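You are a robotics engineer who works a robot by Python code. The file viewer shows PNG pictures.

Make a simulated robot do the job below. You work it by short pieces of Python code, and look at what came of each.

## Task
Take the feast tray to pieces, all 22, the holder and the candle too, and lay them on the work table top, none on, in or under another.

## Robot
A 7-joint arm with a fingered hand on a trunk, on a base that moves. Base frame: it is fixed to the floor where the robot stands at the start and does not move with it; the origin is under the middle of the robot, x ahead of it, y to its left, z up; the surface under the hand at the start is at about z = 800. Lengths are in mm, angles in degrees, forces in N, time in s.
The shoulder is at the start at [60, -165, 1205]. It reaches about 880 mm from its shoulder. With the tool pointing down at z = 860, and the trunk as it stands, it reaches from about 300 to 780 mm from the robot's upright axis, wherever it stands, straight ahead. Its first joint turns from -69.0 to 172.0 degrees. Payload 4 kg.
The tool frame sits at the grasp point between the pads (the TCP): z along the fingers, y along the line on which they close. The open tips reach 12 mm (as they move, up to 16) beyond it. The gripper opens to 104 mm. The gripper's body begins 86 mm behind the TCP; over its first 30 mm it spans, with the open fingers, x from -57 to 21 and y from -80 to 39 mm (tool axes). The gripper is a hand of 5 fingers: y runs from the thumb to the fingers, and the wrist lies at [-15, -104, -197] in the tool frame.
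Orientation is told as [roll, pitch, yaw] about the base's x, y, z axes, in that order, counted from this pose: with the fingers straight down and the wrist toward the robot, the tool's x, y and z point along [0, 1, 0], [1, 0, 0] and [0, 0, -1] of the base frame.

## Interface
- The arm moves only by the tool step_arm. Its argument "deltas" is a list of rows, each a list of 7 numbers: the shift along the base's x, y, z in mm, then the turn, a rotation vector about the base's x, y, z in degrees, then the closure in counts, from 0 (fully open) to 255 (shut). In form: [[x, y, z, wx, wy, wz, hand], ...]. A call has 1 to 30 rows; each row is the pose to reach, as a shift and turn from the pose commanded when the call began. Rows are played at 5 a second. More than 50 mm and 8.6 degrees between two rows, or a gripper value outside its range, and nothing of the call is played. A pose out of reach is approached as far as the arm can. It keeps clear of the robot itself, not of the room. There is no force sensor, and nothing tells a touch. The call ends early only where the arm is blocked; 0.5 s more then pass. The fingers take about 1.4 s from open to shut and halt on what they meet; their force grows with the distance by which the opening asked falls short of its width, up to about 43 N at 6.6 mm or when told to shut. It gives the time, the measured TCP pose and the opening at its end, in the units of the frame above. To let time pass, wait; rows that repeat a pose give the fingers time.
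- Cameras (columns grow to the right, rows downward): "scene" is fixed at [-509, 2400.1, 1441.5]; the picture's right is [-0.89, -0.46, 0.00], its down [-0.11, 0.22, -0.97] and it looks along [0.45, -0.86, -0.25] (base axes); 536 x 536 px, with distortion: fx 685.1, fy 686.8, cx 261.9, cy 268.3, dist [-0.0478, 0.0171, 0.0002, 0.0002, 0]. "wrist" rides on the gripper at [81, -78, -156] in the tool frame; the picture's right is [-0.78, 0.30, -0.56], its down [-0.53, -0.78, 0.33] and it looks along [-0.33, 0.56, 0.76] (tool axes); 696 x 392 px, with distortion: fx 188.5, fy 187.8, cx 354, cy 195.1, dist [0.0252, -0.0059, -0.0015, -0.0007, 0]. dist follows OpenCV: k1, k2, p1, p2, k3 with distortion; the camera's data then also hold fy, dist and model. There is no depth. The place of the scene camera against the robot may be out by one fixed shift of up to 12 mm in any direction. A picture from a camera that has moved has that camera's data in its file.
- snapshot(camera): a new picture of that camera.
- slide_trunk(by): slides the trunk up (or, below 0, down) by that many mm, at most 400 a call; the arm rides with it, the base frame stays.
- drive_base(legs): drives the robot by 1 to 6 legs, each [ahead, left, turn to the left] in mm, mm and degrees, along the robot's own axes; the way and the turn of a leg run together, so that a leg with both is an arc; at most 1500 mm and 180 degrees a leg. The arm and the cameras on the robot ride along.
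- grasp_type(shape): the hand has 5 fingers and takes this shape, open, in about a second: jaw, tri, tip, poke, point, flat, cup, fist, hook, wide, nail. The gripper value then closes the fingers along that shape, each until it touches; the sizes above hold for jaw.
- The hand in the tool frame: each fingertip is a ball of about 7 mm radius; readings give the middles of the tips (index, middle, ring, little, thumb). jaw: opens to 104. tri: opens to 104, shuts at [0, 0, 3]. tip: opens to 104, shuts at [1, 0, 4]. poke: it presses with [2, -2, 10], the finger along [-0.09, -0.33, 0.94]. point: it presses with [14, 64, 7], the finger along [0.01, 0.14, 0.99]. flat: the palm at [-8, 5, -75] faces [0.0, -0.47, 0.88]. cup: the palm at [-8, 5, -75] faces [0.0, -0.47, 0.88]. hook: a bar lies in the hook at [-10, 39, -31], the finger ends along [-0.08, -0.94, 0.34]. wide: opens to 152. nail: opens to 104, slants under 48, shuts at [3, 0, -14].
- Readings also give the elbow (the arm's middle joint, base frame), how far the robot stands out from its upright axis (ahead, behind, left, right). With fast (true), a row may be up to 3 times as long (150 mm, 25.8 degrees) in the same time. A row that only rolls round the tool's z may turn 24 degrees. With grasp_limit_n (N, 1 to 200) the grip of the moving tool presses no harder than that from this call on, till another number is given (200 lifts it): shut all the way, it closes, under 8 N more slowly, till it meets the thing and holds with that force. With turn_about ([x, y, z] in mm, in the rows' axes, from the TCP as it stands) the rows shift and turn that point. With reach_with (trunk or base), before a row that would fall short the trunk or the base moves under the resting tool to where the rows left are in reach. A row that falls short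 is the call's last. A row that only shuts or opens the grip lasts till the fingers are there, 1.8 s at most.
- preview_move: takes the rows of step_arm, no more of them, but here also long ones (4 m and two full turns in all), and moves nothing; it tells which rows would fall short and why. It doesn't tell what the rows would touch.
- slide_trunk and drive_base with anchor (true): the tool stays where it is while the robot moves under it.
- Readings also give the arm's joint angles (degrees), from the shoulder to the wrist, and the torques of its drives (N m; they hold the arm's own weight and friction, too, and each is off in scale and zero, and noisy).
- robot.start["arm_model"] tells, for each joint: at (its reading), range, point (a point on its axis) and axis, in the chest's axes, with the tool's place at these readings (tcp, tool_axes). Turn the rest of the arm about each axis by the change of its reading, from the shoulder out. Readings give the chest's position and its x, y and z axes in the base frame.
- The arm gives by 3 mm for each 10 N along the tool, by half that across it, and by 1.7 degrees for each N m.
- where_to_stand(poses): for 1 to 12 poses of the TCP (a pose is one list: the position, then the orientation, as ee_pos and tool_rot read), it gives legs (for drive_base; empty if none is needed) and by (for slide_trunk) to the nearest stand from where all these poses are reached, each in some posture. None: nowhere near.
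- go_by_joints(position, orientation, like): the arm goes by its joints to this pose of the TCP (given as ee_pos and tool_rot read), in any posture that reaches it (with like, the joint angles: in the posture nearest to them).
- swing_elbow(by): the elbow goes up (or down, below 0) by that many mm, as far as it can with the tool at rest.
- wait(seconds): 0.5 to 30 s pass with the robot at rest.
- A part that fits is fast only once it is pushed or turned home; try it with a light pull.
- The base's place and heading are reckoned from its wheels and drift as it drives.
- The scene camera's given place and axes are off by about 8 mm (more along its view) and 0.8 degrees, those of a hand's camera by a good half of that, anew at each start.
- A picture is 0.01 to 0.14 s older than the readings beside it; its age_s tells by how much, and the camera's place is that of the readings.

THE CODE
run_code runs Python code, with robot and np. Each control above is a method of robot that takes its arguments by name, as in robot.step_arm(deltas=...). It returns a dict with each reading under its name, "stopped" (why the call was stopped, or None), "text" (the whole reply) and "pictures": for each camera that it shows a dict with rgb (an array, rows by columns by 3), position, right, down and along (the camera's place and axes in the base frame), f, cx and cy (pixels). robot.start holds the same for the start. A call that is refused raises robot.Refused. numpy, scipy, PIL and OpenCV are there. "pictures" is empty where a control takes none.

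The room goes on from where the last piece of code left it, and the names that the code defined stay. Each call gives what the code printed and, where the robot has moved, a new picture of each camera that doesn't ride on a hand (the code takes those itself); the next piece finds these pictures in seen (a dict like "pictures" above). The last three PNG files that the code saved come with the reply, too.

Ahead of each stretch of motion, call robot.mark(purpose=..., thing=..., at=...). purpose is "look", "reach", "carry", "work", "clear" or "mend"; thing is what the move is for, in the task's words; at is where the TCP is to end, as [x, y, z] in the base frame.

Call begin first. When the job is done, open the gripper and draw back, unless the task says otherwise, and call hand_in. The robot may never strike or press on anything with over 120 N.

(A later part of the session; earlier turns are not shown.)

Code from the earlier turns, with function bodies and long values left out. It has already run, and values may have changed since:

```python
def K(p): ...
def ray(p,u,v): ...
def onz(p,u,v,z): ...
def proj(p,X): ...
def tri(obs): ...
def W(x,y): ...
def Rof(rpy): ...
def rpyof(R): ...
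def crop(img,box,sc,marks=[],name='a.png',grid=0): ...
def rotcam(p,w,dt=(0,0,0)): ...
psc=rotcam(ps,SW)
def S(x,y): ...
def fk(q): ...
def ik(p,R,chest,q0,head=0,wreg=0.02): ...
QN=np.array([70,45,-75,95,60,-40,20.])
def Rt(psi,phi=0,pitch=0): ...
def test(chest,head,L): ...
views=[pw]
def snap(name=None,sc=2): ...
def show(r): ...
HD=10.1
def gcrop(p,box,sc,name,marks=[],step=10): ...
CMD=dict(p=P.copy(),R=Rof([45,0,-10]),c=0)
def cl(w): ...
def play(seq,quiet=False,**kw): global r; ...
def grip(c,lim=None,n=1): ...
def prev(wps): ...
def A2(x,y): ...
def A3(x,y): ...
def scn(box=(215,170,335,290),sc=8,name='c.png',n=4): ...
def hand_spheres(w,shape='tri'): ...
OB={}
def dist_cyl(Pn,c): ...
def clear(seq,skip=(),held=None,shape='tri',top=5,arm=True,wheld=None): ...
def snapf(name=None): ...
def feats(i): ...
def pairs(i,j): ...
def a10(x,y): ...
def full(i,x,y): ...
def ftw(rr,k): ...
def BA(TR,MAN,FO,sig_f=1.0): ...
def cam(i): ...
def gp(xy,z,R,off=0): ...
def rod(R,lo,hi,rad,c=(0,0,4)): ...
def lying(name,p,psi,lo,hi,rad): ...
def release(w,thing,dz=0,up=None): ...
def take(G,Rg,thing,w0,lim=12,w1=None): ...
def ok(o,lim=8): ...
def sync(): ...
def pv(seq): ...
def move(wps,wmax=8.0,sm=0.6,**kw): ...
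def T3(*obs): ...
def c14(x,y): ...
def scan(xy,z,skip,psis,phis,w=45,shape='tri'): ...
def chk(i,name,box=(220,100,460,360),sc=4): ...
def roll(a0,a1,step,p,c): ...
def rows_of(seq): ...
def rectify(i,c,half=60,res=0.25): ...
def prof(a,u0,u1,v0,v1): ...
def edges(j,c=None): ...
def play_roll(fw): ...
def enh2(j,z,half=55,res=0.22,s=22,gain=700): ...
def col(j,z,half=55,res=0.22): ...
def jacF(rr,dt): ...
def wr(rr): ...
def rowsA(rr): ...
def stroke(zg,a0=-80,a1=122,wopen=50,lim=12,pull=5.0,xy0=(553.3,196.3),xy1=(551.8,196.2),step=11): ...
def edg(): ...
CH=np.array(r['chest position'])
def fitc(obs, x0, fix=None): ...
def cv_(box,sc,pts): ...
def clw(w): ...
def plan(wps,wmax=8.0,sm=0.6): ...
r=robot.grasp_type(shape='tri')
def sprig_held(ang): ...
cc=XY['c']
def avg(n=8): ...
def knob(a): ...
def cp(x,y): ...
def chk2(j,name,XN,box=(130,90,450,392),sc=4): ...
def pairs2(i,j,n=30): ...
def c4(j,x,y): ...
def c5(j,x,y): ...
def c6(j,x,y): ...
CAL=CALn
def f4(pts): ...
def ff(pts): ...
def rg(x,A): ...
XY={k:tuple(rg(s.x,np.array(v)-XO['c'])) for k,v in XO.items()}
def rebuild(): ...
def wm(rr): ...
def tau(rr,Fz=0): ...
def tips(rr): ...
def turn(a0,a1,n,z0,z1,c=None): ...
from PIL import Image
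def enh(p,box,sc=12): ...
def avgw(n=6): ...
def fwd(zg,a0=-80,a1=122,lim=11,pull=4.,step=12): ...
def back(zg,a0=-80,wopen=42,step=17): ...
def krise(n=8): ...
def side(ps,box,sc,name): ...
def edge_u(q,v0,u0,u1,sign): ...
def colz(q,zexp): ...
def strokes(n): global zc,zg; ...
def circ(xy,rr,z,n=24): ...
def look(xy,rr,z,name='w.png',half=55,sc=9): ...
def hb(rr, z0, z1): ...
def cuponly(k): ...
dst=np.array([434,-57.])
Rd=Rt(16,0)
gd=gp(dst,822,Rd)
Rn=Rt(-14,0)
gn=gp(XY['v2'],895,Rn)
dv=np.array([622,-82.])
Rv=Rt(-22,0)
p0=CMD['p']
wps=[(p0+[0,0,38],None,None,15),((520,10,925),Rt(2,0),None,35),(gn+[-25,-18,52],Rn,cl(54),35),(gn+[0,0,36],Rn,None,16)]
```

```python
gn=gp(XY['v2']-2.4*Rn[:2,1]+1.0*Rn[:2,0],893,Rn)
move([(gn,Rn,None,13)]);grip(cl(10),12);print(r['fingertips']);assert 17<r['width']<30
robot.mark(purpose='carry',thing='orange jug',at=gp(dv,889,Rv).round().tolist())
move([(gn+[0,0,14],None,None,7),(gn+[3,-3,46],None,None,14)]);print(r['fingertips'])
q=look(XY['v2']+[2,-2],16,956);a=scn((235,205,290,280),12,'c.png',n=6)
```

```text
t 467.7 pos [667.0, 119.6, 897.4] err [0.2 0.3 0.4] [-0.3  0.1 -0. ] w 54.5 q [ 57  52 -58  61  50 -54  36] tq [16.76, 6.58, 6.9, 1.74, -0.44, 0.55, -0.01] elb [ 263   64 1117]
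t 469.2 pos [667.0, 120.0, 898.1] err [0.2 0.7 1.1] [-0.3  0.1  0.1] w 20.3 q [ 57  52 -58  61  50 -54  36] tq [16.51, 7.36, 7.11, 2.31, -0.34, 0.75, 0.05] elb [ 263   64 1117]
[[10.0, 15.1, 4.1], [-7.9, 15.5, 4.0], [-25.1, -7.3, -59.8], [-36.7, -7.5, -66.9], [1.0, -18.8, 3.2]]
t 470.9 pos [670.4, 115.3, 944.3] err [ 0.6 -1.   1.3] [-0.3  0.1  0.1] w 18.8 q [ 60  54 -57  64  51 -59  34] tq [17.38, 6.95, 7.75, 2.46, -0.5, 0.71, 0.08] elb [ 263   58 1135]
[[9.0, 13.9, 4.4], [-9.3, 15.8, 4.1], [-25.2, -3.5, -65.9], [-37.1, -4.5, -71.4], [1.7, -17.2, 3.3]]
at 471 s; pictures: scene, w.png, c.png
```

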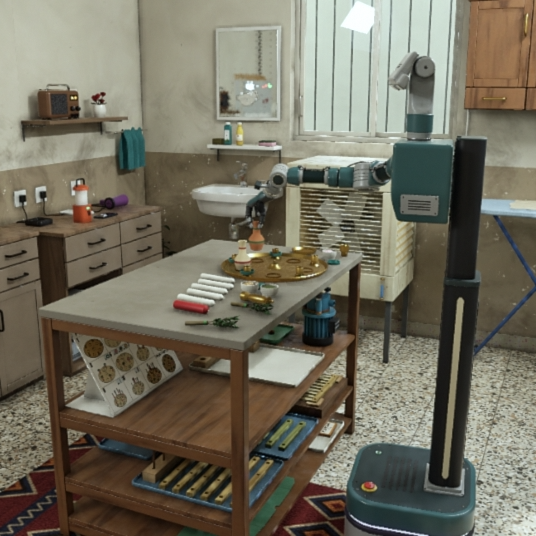

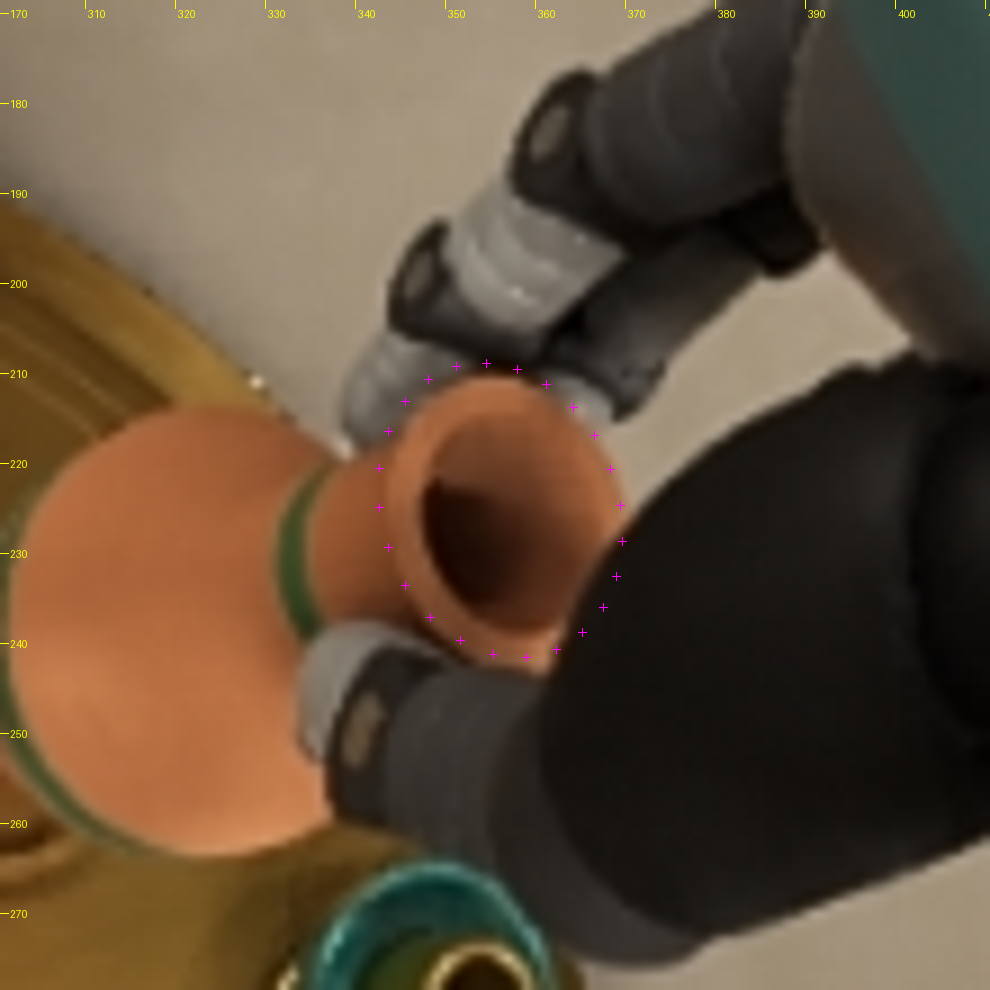

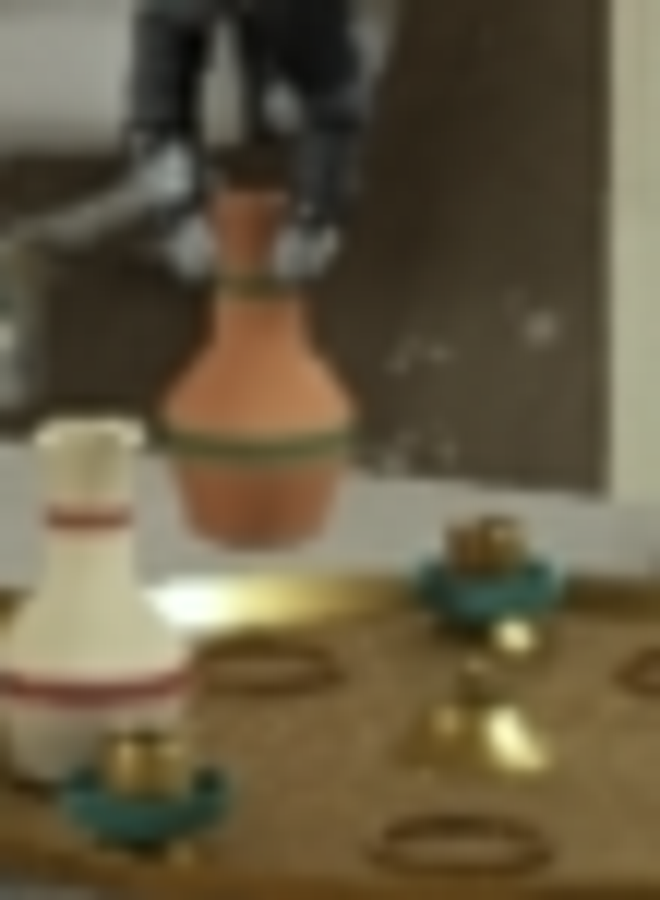

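```python
hj=np.vstack([hb(24,70,93),hb(35,45,72),hb(22,20,45)]);OB.pop('v2')
gd=gp(dv,889,Rv)
wps=[((655,30,955),Rt(-18,0),None,20),(gd+[5,14,44],Rv,None,24),(gd+[0,0,13],None,None,13),(gd+[0,0,-1],None,None,5)]
ok(clear(plan(wps),held=hj));move(wps);print(r['fingertips'])
q=look(dv,16,906);a=scn((260,205,320,270),12,'c.png',n=6)
```

```text
16 rows [('table', (-2, 15)), ('sD', (20, 5)), ('tray', (32, 7)), ('dish', (33, 15)), ('sE', (58, 0))] jm 41
t 474.6 pos [626.2, -80.7, 899.1] err [4.2 1.3 7.1] [-0.5 -0.9 -0.4] w 20.4 q [ 54  60 -52  41  66 -45  13] tq [6.96, 9.25, 1.93, -0.87, -0.46, -0.61, -0.19] elb [ 232   30 1133]
[[9.0, 13.9, 4.4], [-9.6, 15.4, 3.6], [-25.2, -3.5, -65.9], [-37.1, -4.5, -71.4], [1.7, -17.2, 3.3]]
at 475 s; pictures: scene, w.png, c.png
```

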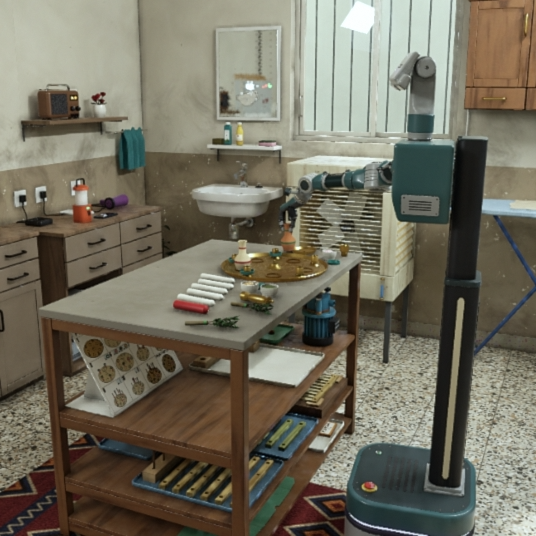

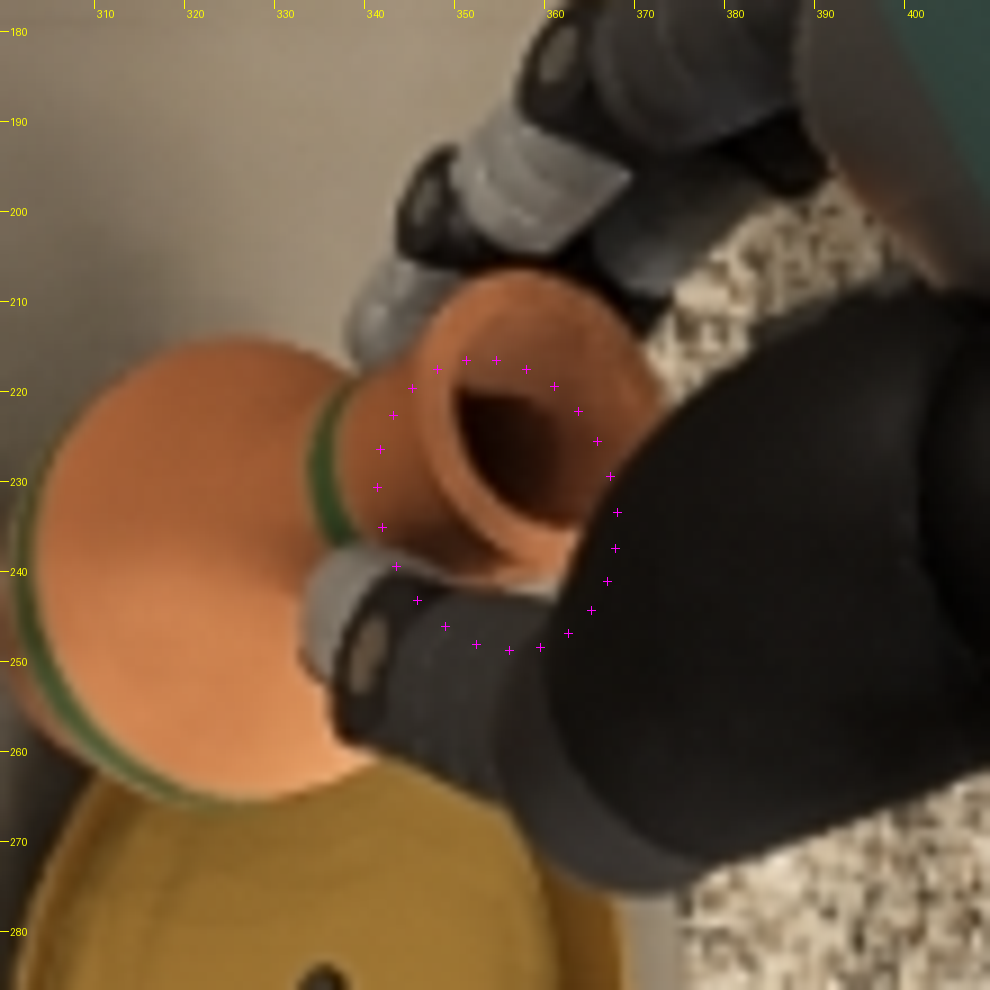

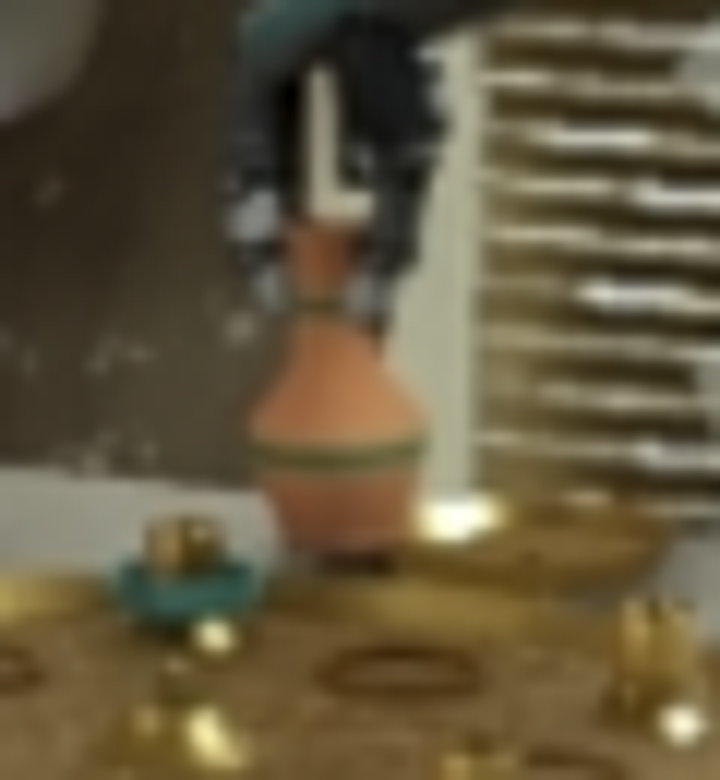

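```python
q=avgw(6);Image.fromarray(np.clip(q['rgb']*1.2,0,255).astype(np.uint8)).resize((1392,784),Image.BICUBIC).save('w.png')
c=rotcam(q,CAL[:3],CAL[3:])
mk=proj(c,np.vstack([circ((511,-118),51,820),circ(XY['c'],197,820,120),circ(dv,24,800)]))
gcrop(q,(230,190,400,340),6,'w2.png',[tuple(m) for m in mk])
a=np.mean([robot.snapshot(camera="scene")['pictures']['scene']['rgb'].astype(float) for i in range(10)],0)
mk=proj(psc,np.vstack([circ(dv,24,800,8),[[*dv,906]],[[511,-118,800]]]))
crop(a,(268,215,320,262),20,[tuple(m) for m in mk],'c.png');print(OB['dish'])
```

```text
[(511, -118, 51, 800, 813)]
at 475 s; pictures: w.png, w2.png, c.png
```

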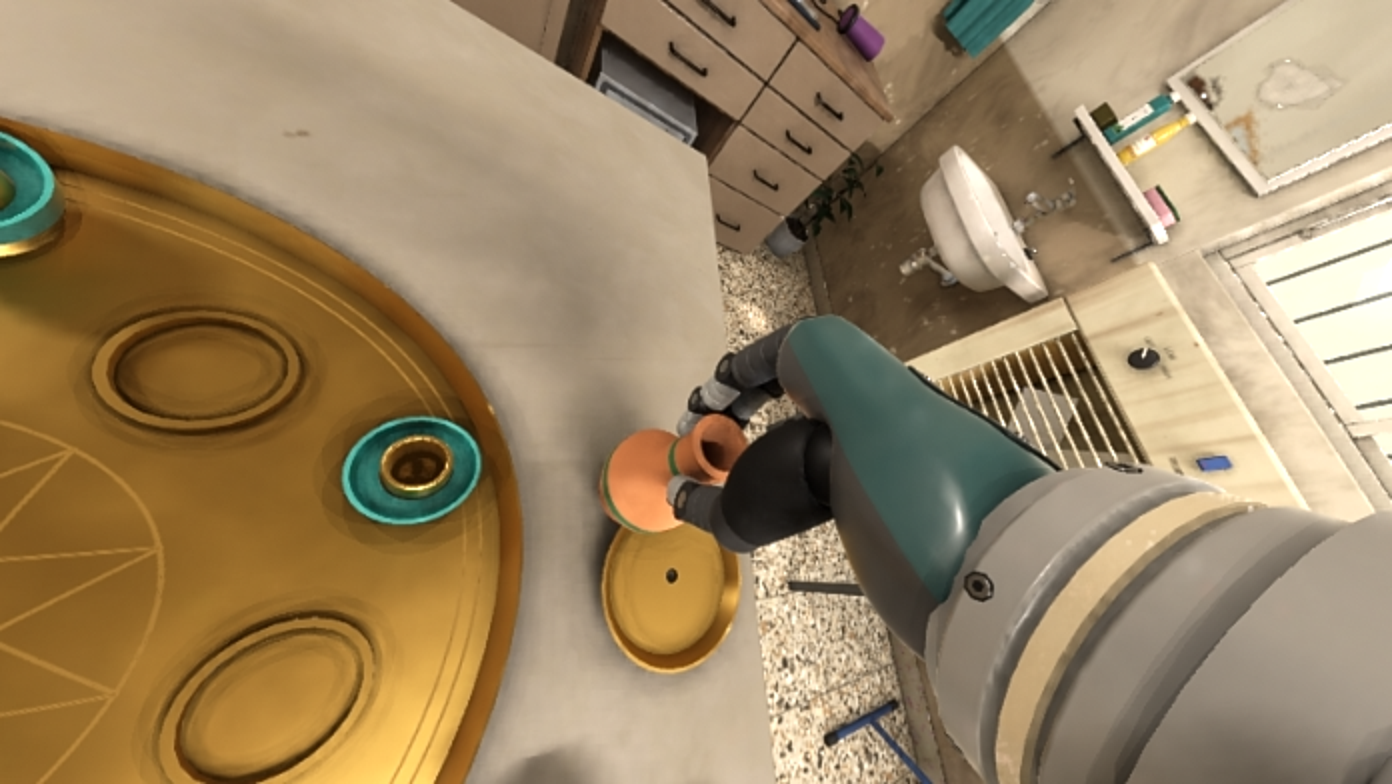

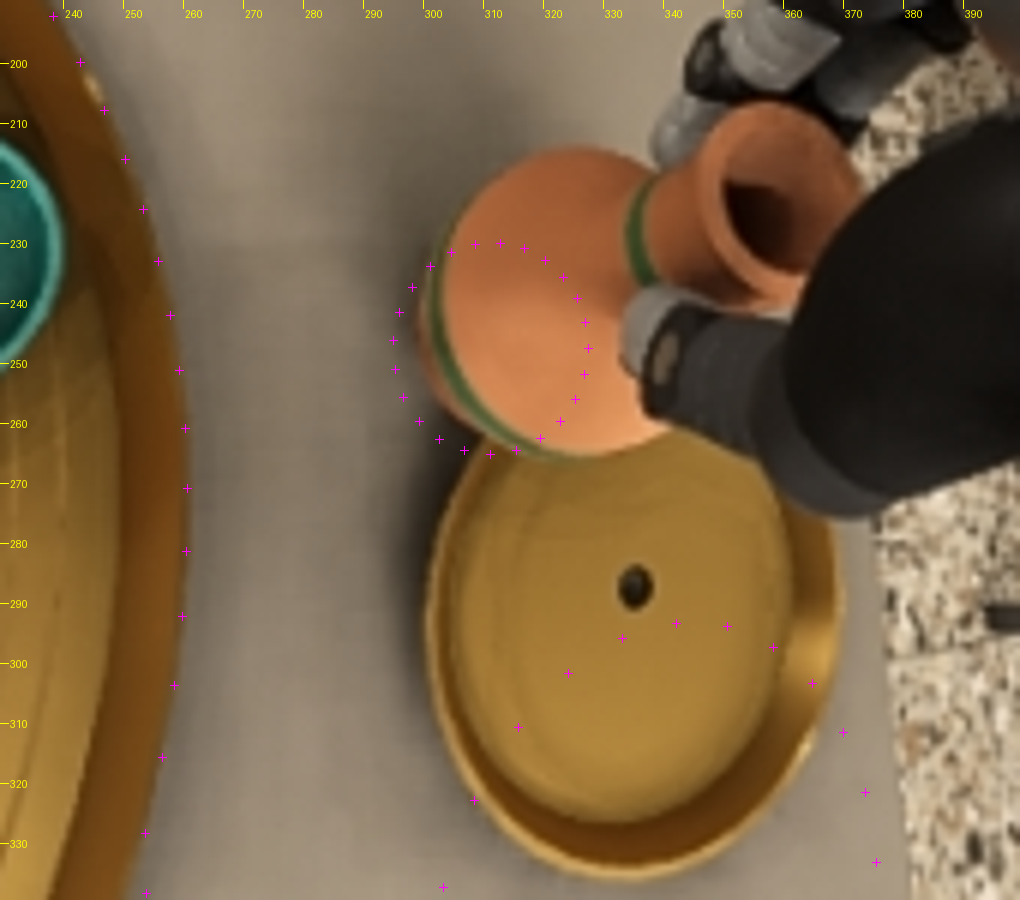

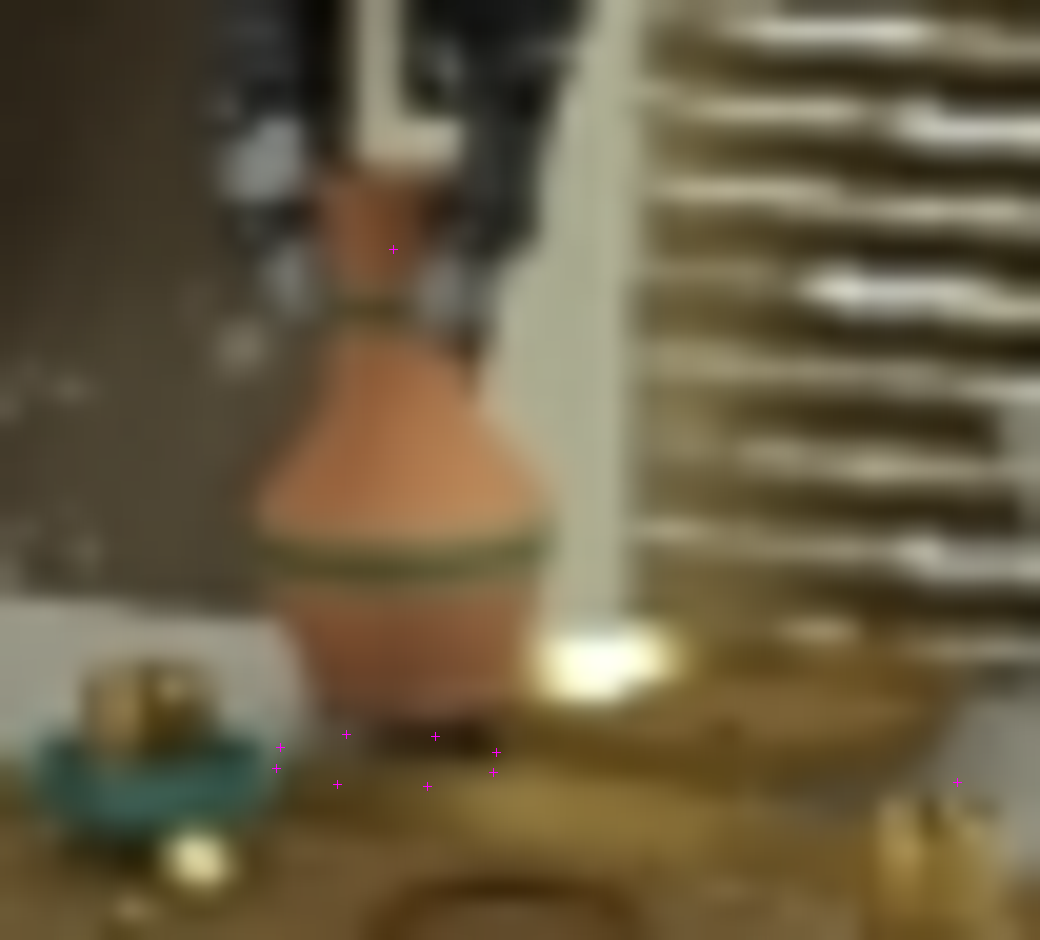

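```python
pts=[(300,292),(303,312),(310,325),(321,334),(333,336),(346,332),(358,321),(366,305),(369,289),(366,275),(302,276),(309,263)]
for z in (811,813,816):
    W=np.array([onz(c,u,v,z) for u,v in pts]);print(z,fitc(W[:,:2]) if True else '')
print(onz(c,335,287,803))
# earlier views
for i in (-5,-4,-3,-2):
    print(i,np.round(views[i]['position']))
qq=views[-4];cc=cam(-4)
gcrop(qq,(250,130,480,392),4,'w.png',[tuple(m) for m in proj(cc,circ((511,-118),51,813,40))])
cc=cam(-3);gcrop(views[-3],(250,200,480,392),4,'w2.png',[tuple(m) for m in proj(cc,circ((511,-118),51,813,40))])
a=scn((270,215,370,295),10,'c.png',n=6)
```

```text
Traceback (most recent call last):
  File "code133", line 3, in <module>
    W=np.array([onz(c,u,v,z) for u,v in pts]);print(z,fitc(W[:,:2]) if True else '')
                                                      ~~~~^^^^^^^^^
TypeError: fitc() missing 1 required positional argument: 'x0'
at 475 s; pictures: none, as the robot has not moved
```

```python
def cfit(W):
    A=np.c_[2*W[:,:2],np.ones(len(W))];s=np.linalg.lstsq(A,(W[:,:2]**2).sum(1),rcond=None)[0];rr=np.sqrt(s[2]+s[:2]@s[:2])
    return s[:2].round(1),round(rr,1),round(np.std(np.linalg.norm(W[:,:2]-s[:2],axis=1)),2)
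for z in (811,813,816):
    W=np.array([onz(c,u,v,z) for u,v in pts]);print(z,cfit(W))
print(onz(c,335,287,803))
for i in (-5,-4,-3,-2):
    print(i,np.round(views[i]['position']))
qq=views[-4];cc=cam(-4)
gcrop(qq,(250,130,480,392),4,'w.png',[tuple(m) for m in proj(cc,circ((511,-118),51,813,40))])
cc=cam(-3);gcrop(views[-3],(250,200,480,392),4,'w2.png',[tuple(m) for m in proj(cc,circ((511,-118),51,813,40))])
a=scn((270,215,370,295),10,'c.png',n=6)
```

```text
811 (array([ 568.8, -116.7]), np.float64(52.4), np.float64(0.62))
813 (array([ 569. , -115.5]), np.float64(52.0), np.float64(0.62))
816 (array([ 569.1, -113.8]), np.float64(51.3), np.float64(0.61))
[ 569.25777203 -116.82347553  803.        ]
-5 [ 446.  127. 1022.]
-4 [338.  -1. 980.]
-3 [ 614.  216. 1089.]
-2 [ 614.  213. 1099.]
at 475 s; pictures: w.png, w2.png, c.png
```

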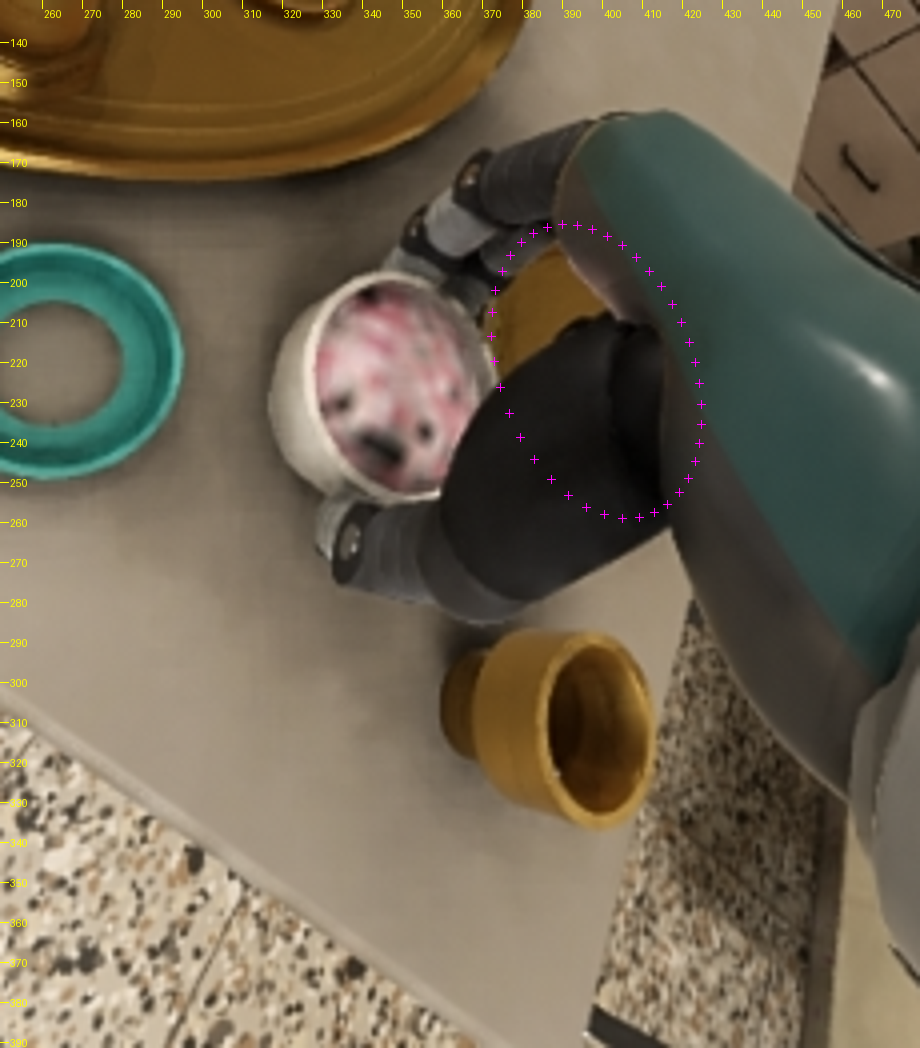

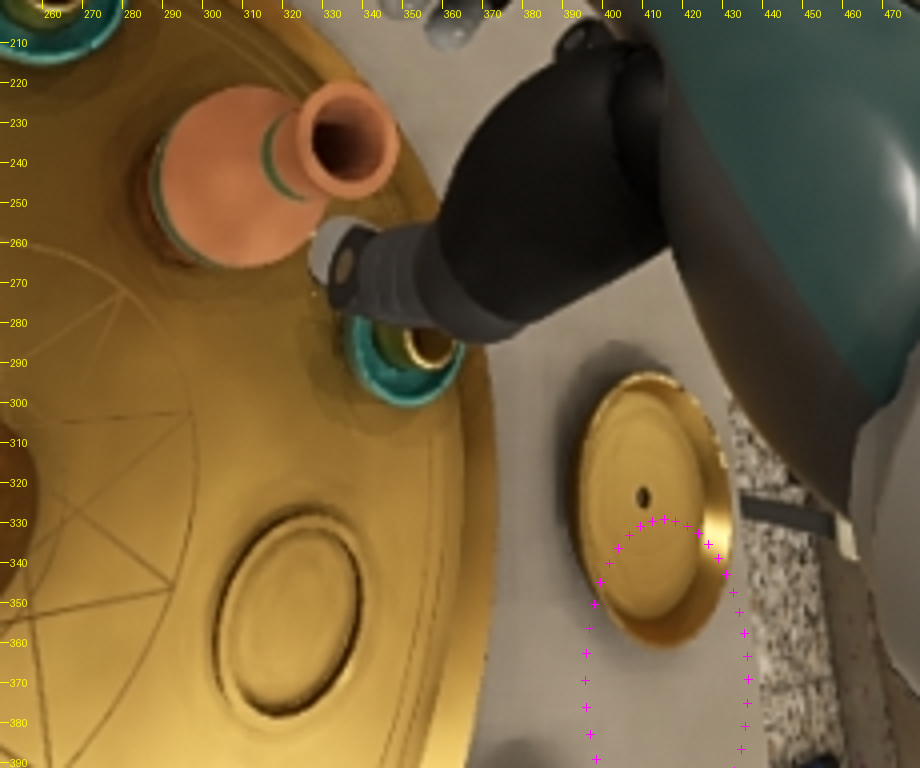

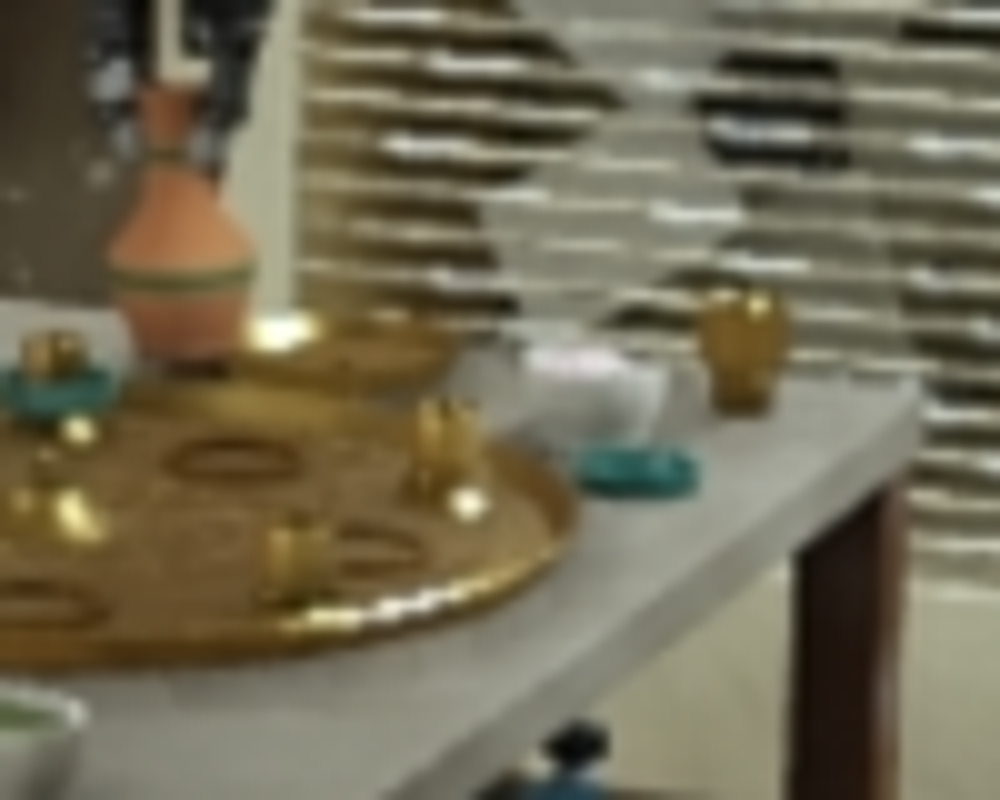

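```python
OB['dish']=[(569,-116,52,800,813)]
dv=np.array([669,-63.]);Rv=Rt(-26,0);gd=np.array([*dv,887.])
print(ik(gd,Rv,CH,QN,HD)[:2])
robot.mark(purpose='mend',thing='orange jug',at=gd.round().tolist())
p0=CMD['p']
wps=[(p0+[2,1,24],None,None,10),(gd+[-4,-2,26],Rv,None,16),(gd+[0,0,9],None,None,9),(gd,None,None,4)]
clear(plan(wps)[2:],held=hj-[0,0,7,0]);move(wps);print(r['fingertips'])
q=avgw(4);views.append(q);c=cam(-1)
mk=proj(c,np.vstack([circ((569,-116),52,813),circ(dv,24,800)]))
gcrop(q,(230,180,400,380),5,'w2.png',[tuple(m) for m in mk])
a=scn((250,205,330,275),12,'c.png',n=8)
```

```text
(array([ 68.34223305,  48.78210726, -66.5179232 ,  21.29712291,  72.45195773, -42.79349058,   9.83834285]), np.float64(0.058705467204828075))
9 rows [('table', (0, 8)), ('dish', (15, 0)), ('tray', (34, 8)), ('sD', (44, 8)), ('pinkP', (131, 0))] jm 19
t 477.3 pos [669.0, -61.1, 887.9] err [0.  1.9 0.9] [-0.7 -0.3 -0.3] w 18.7 q [ 64  47 -51  21  60 -44   9] tq [16.86, 6.06, 3.27, 2.22, 0.01, 0.87, 0.04] elb [ 292   90 1133]
[[9.1, 14.7, 4.4], [-9.1, 15.8, 3.6], [-25.2, -3.5, -65.9], [-37.1, -4.5, -71.4], [1.7, -17.2, 3.3]]
at 477 s; pictures: scene, w2.png, c.png
```

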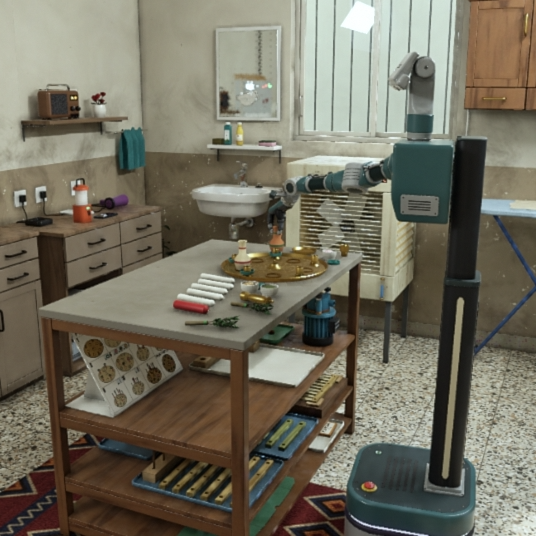

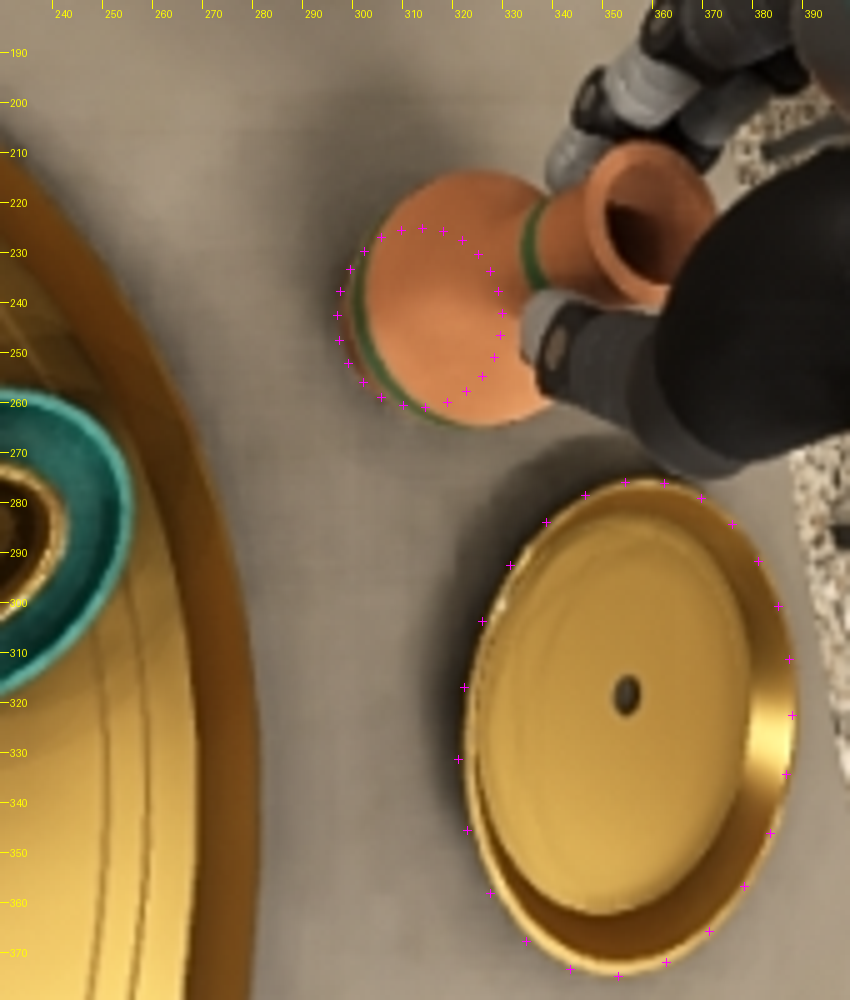

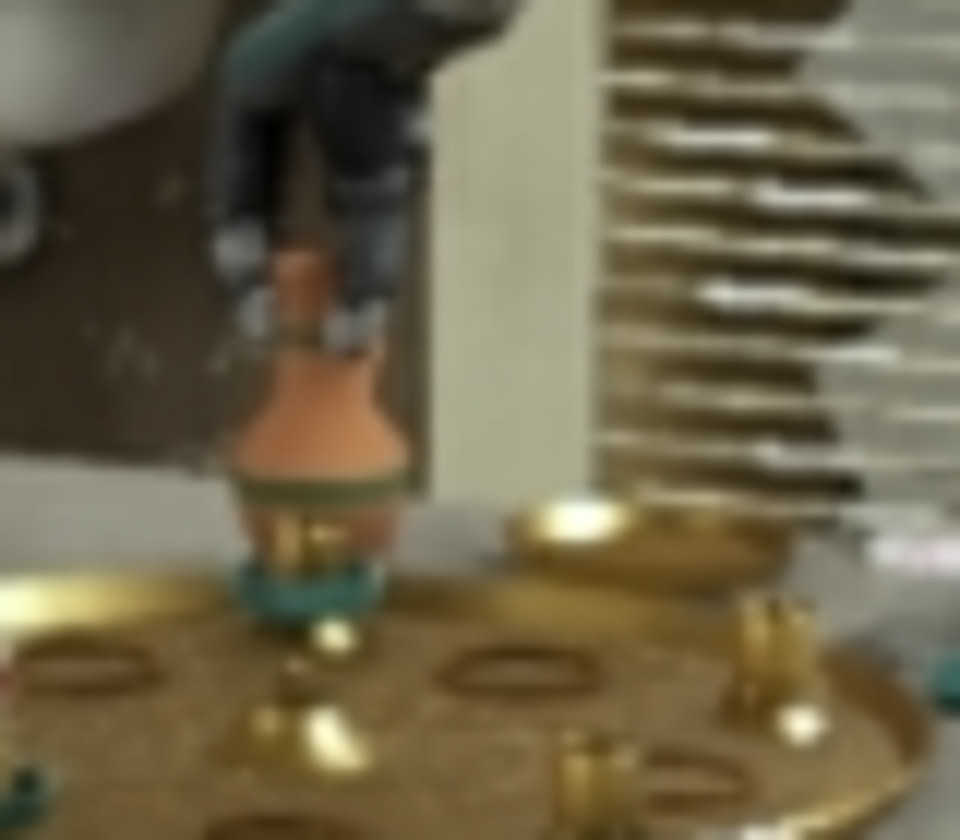

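```python
print(proj(psc,[[669,-62,906],[669,-62,910]]))
release(50,'orange jug',dz=-1.5)
dv=np.array([666,-61.]);OB['v2P']=[(*dv,35,800,850),(*dv,28,800,862),(*dv,20,800,874),(*dv,16,800,907),(dv[0]-3,dv[1]-32,6,846,878)]
Rn=Rt(18,0);gn=gp(XY['D'],820.5,Rn)
robot.mark(purpose='reach',thing='teal ring',at=gn.round().tolist())
p0=CMD['p']
wps=[(p0+[-1,0,42],None,None,14),((640,5,932),Rt(0,0),cl(66),25),(gn+[-2,6,62],Rn,None,25),(gn+[0,0,36],Rn,None,16)]
ok(clear(plan(wps)),3);move(wps)
q=look(XY['D'],26,825);c=cam(-1)
gcrop(q,(250,150,480,392),4,'w2.png',[tuple(m) for m in proj(c,np.vstack([circ((569,-116),52,813),circ(dv,16,906)]))])
a=scn((250,205,330,275),12,'c.png',n=8)
clear([(gn,Rn,cl(66))],skip=('sD',))
```

```text
[[274.54973345 226.75636671]
 [274.55747942 225.78367765]]
t 479.2 pos [670.3, -62.6, 884.4] err [ 1.3  0.4 -1.1] [-0.7 -0.2 -0.3] w 50.4 q [ 64  46 -51  19  60 -43   8] tq [16.42, 7.05, 2.82, 2.45, -0.09, 0.79, 0.04] elb [ 293   94 1137]
12 rows [('v2P', (5, 1)), ('sD', (24, 11)), ('tray', (31, 11)), ('table', (48, 11)), ('dish', (80, 0))] jm 21
t 482.1 pos [626.9, 32.3, 860.3] err [ 0.6 -0.8 -0.2] [-0.3  0.  -0.2] w 65.5 q [ 50  56 -50  44  92 -48 -35] tq [14.98, 9.27, 6.11, 2.04, 0.36, 0.57, 0.0] elb [ 235   44 1113]
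1 rows [('tray', (4, 0)), ('table', (12, 0)), ('v2P', (16, 0)), ('dish', (78, 0)), ('sE', (114, 0))] jm 38
at 482 s; pictures: scene, w.png, w2.png, c.png
```

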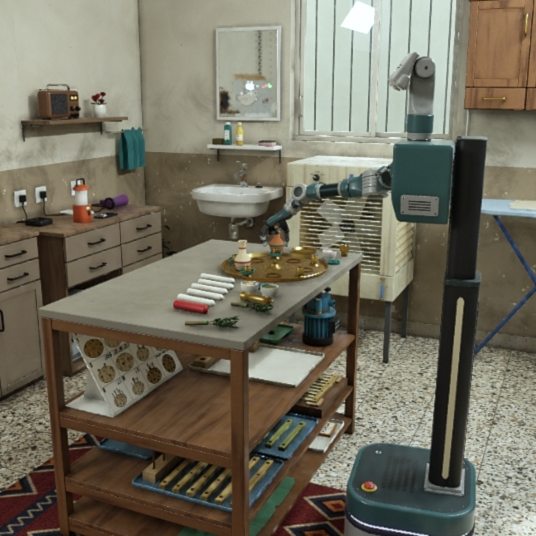

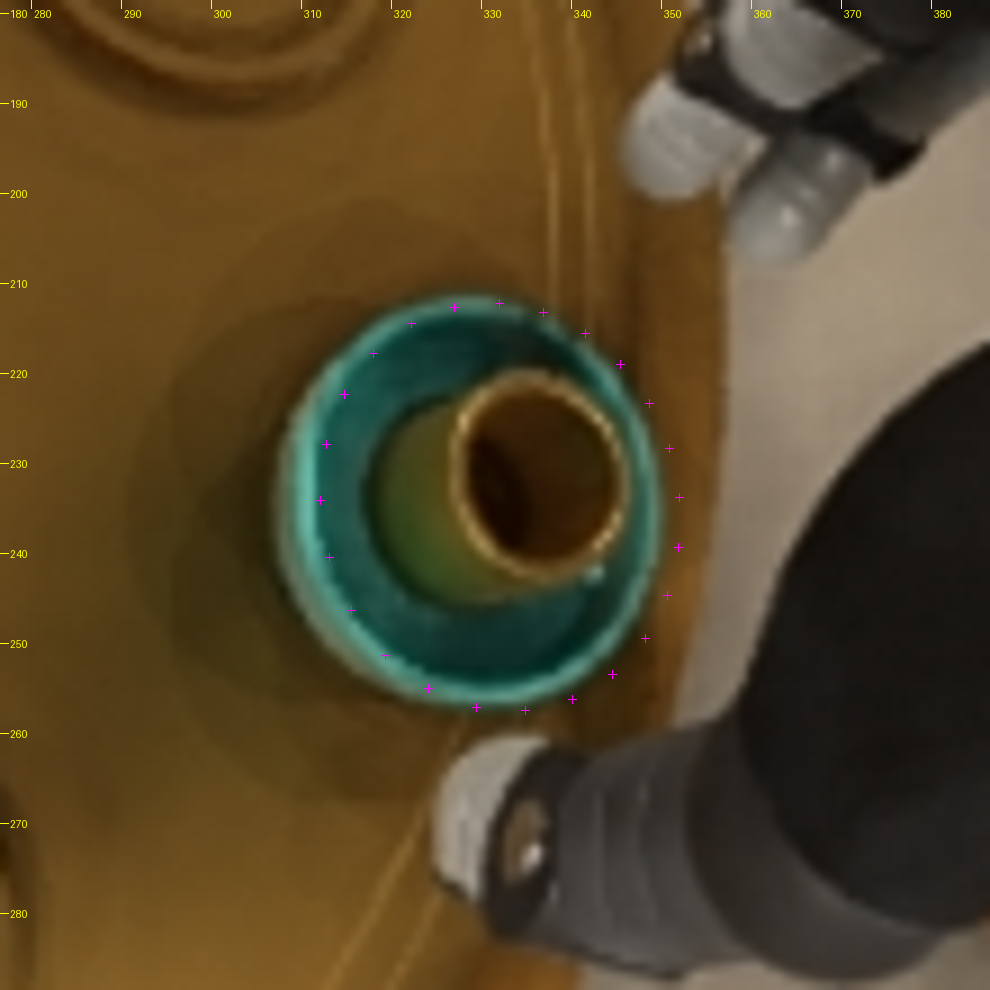

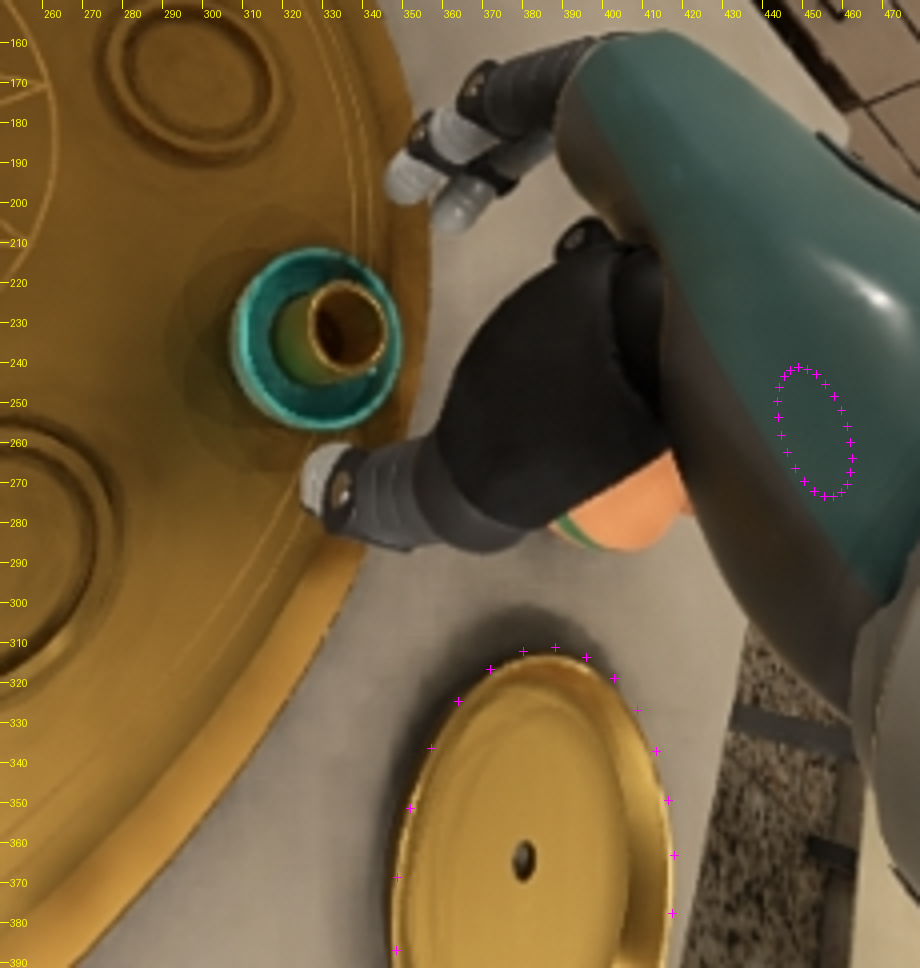

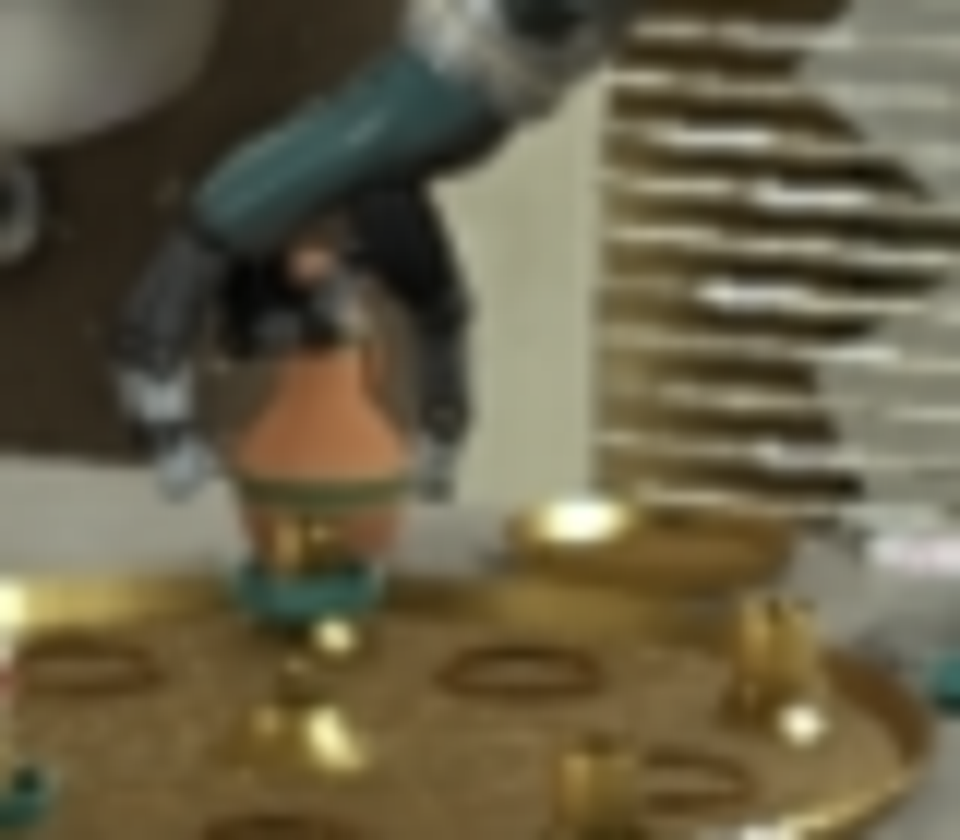

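```python
gn=gp(XY['D']-1.0*Rn[:2,1]+2.2*Rn[:2,0],820.5,Rn)
dst=np.array([472,-136.]);Rd=Rt(-42,0);gd=gp(dst,807.5,Rd)
ok(clear([(gd,Rd,cl(64))]),6)
move([(gn,Rn,None,13)]);grip(cl(34),6);print(r['fingertips']);assert 42<r['width']<54
robot.mark(purpose='carry',thing='teal ring',at=gd.round().tolist())
cuponly('D')
wps=[(gn+[0,0,30],None,None,8),(gn+[-6,-2,42],None,None,10),((545,-40,880),Rt(-12,0),None,26),(gd+[10,8,62],Rd,None,26),(gd+[0,0,38],None,None,16)]
seq=plan(wps);ok(clear(seq[5:],held=hb(26,-1,11)),5);assert pv(seq);play(seq);print(r['fingertips'])
q=avgw(3);views.append(q);c=cam(-1)
gcrop(q,(220,110,480,360),4,'w.png',[tuple(m) for m in proj(c,np.vstack([circ((569,-116),52,813),circ(dst,26,800),circ((435,-57),29,833),circ((401,-135),16,840)]))])
a=scn((290,220,370,290),12,'c.png',n=6)
```

```text
1 rows [('table', (-1, 0)), ('pinkP', (8, 0)), ('dish', (14, 0)), ('socket', (18, 0)), ('rC', (85, 0))] jm 65
t 483.9 pos [626.3, 36.7, 825.1] err [1.6 1.9 0.6] [-0.2  0.  -0.2] w 65.5 q [ 48  53 -48  39  93 -45 -40] tq [14.15, 10.47, 5.11, 2.24, 0.26, 0.71, 0.07] elb [ 239   58 1095]
t 485.2 pos [626.3, 36.3, 825.1] err [1.6 1.5 0.6] [-0.2  0.  -0.2] w 43.6 q [ 48  53 -48  39  93 -45 -40] tq [14.04, 9.78, 5.19, 2.2, 0.26, 0.63, 0.06] elb [ 239   58 1095]
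[[9.1, 28.3, 4.2], [-9.6, 29.0, 3.6], [-25.3, -7.4, -60.3], [-34.9, -8.0, -66.5], [0.0, -30.6, 2.7]]
12 rows [('sD', (15, 0)), ('v2P', (24, 1)), ('socket', (28, 11)), ('pinkP', (30, 11)), ('dish', (35, 11))] jm 49
t 489.7 pos [472.2, -136.0, 848.5] err [ 0.2  0.  -1. ] [-0.1  0.2 -0.1] w 43.4 q [ 27  84 -56  72  56 -37  63] tq [7.93, 16.3, 7.36, -1.61, -0.34, 0.31, 0.0] elb [ 119  -41 1186]
[[9.1, 28.3, 4.2], [-9.6, 29.0, 3.6], [-24.8, -5.1, -65.5], [-36.9, -6.2, -71.1], [0.0, -30.6, 2.7]]
at 490 s; pictures: scene, w.png, c.png
```

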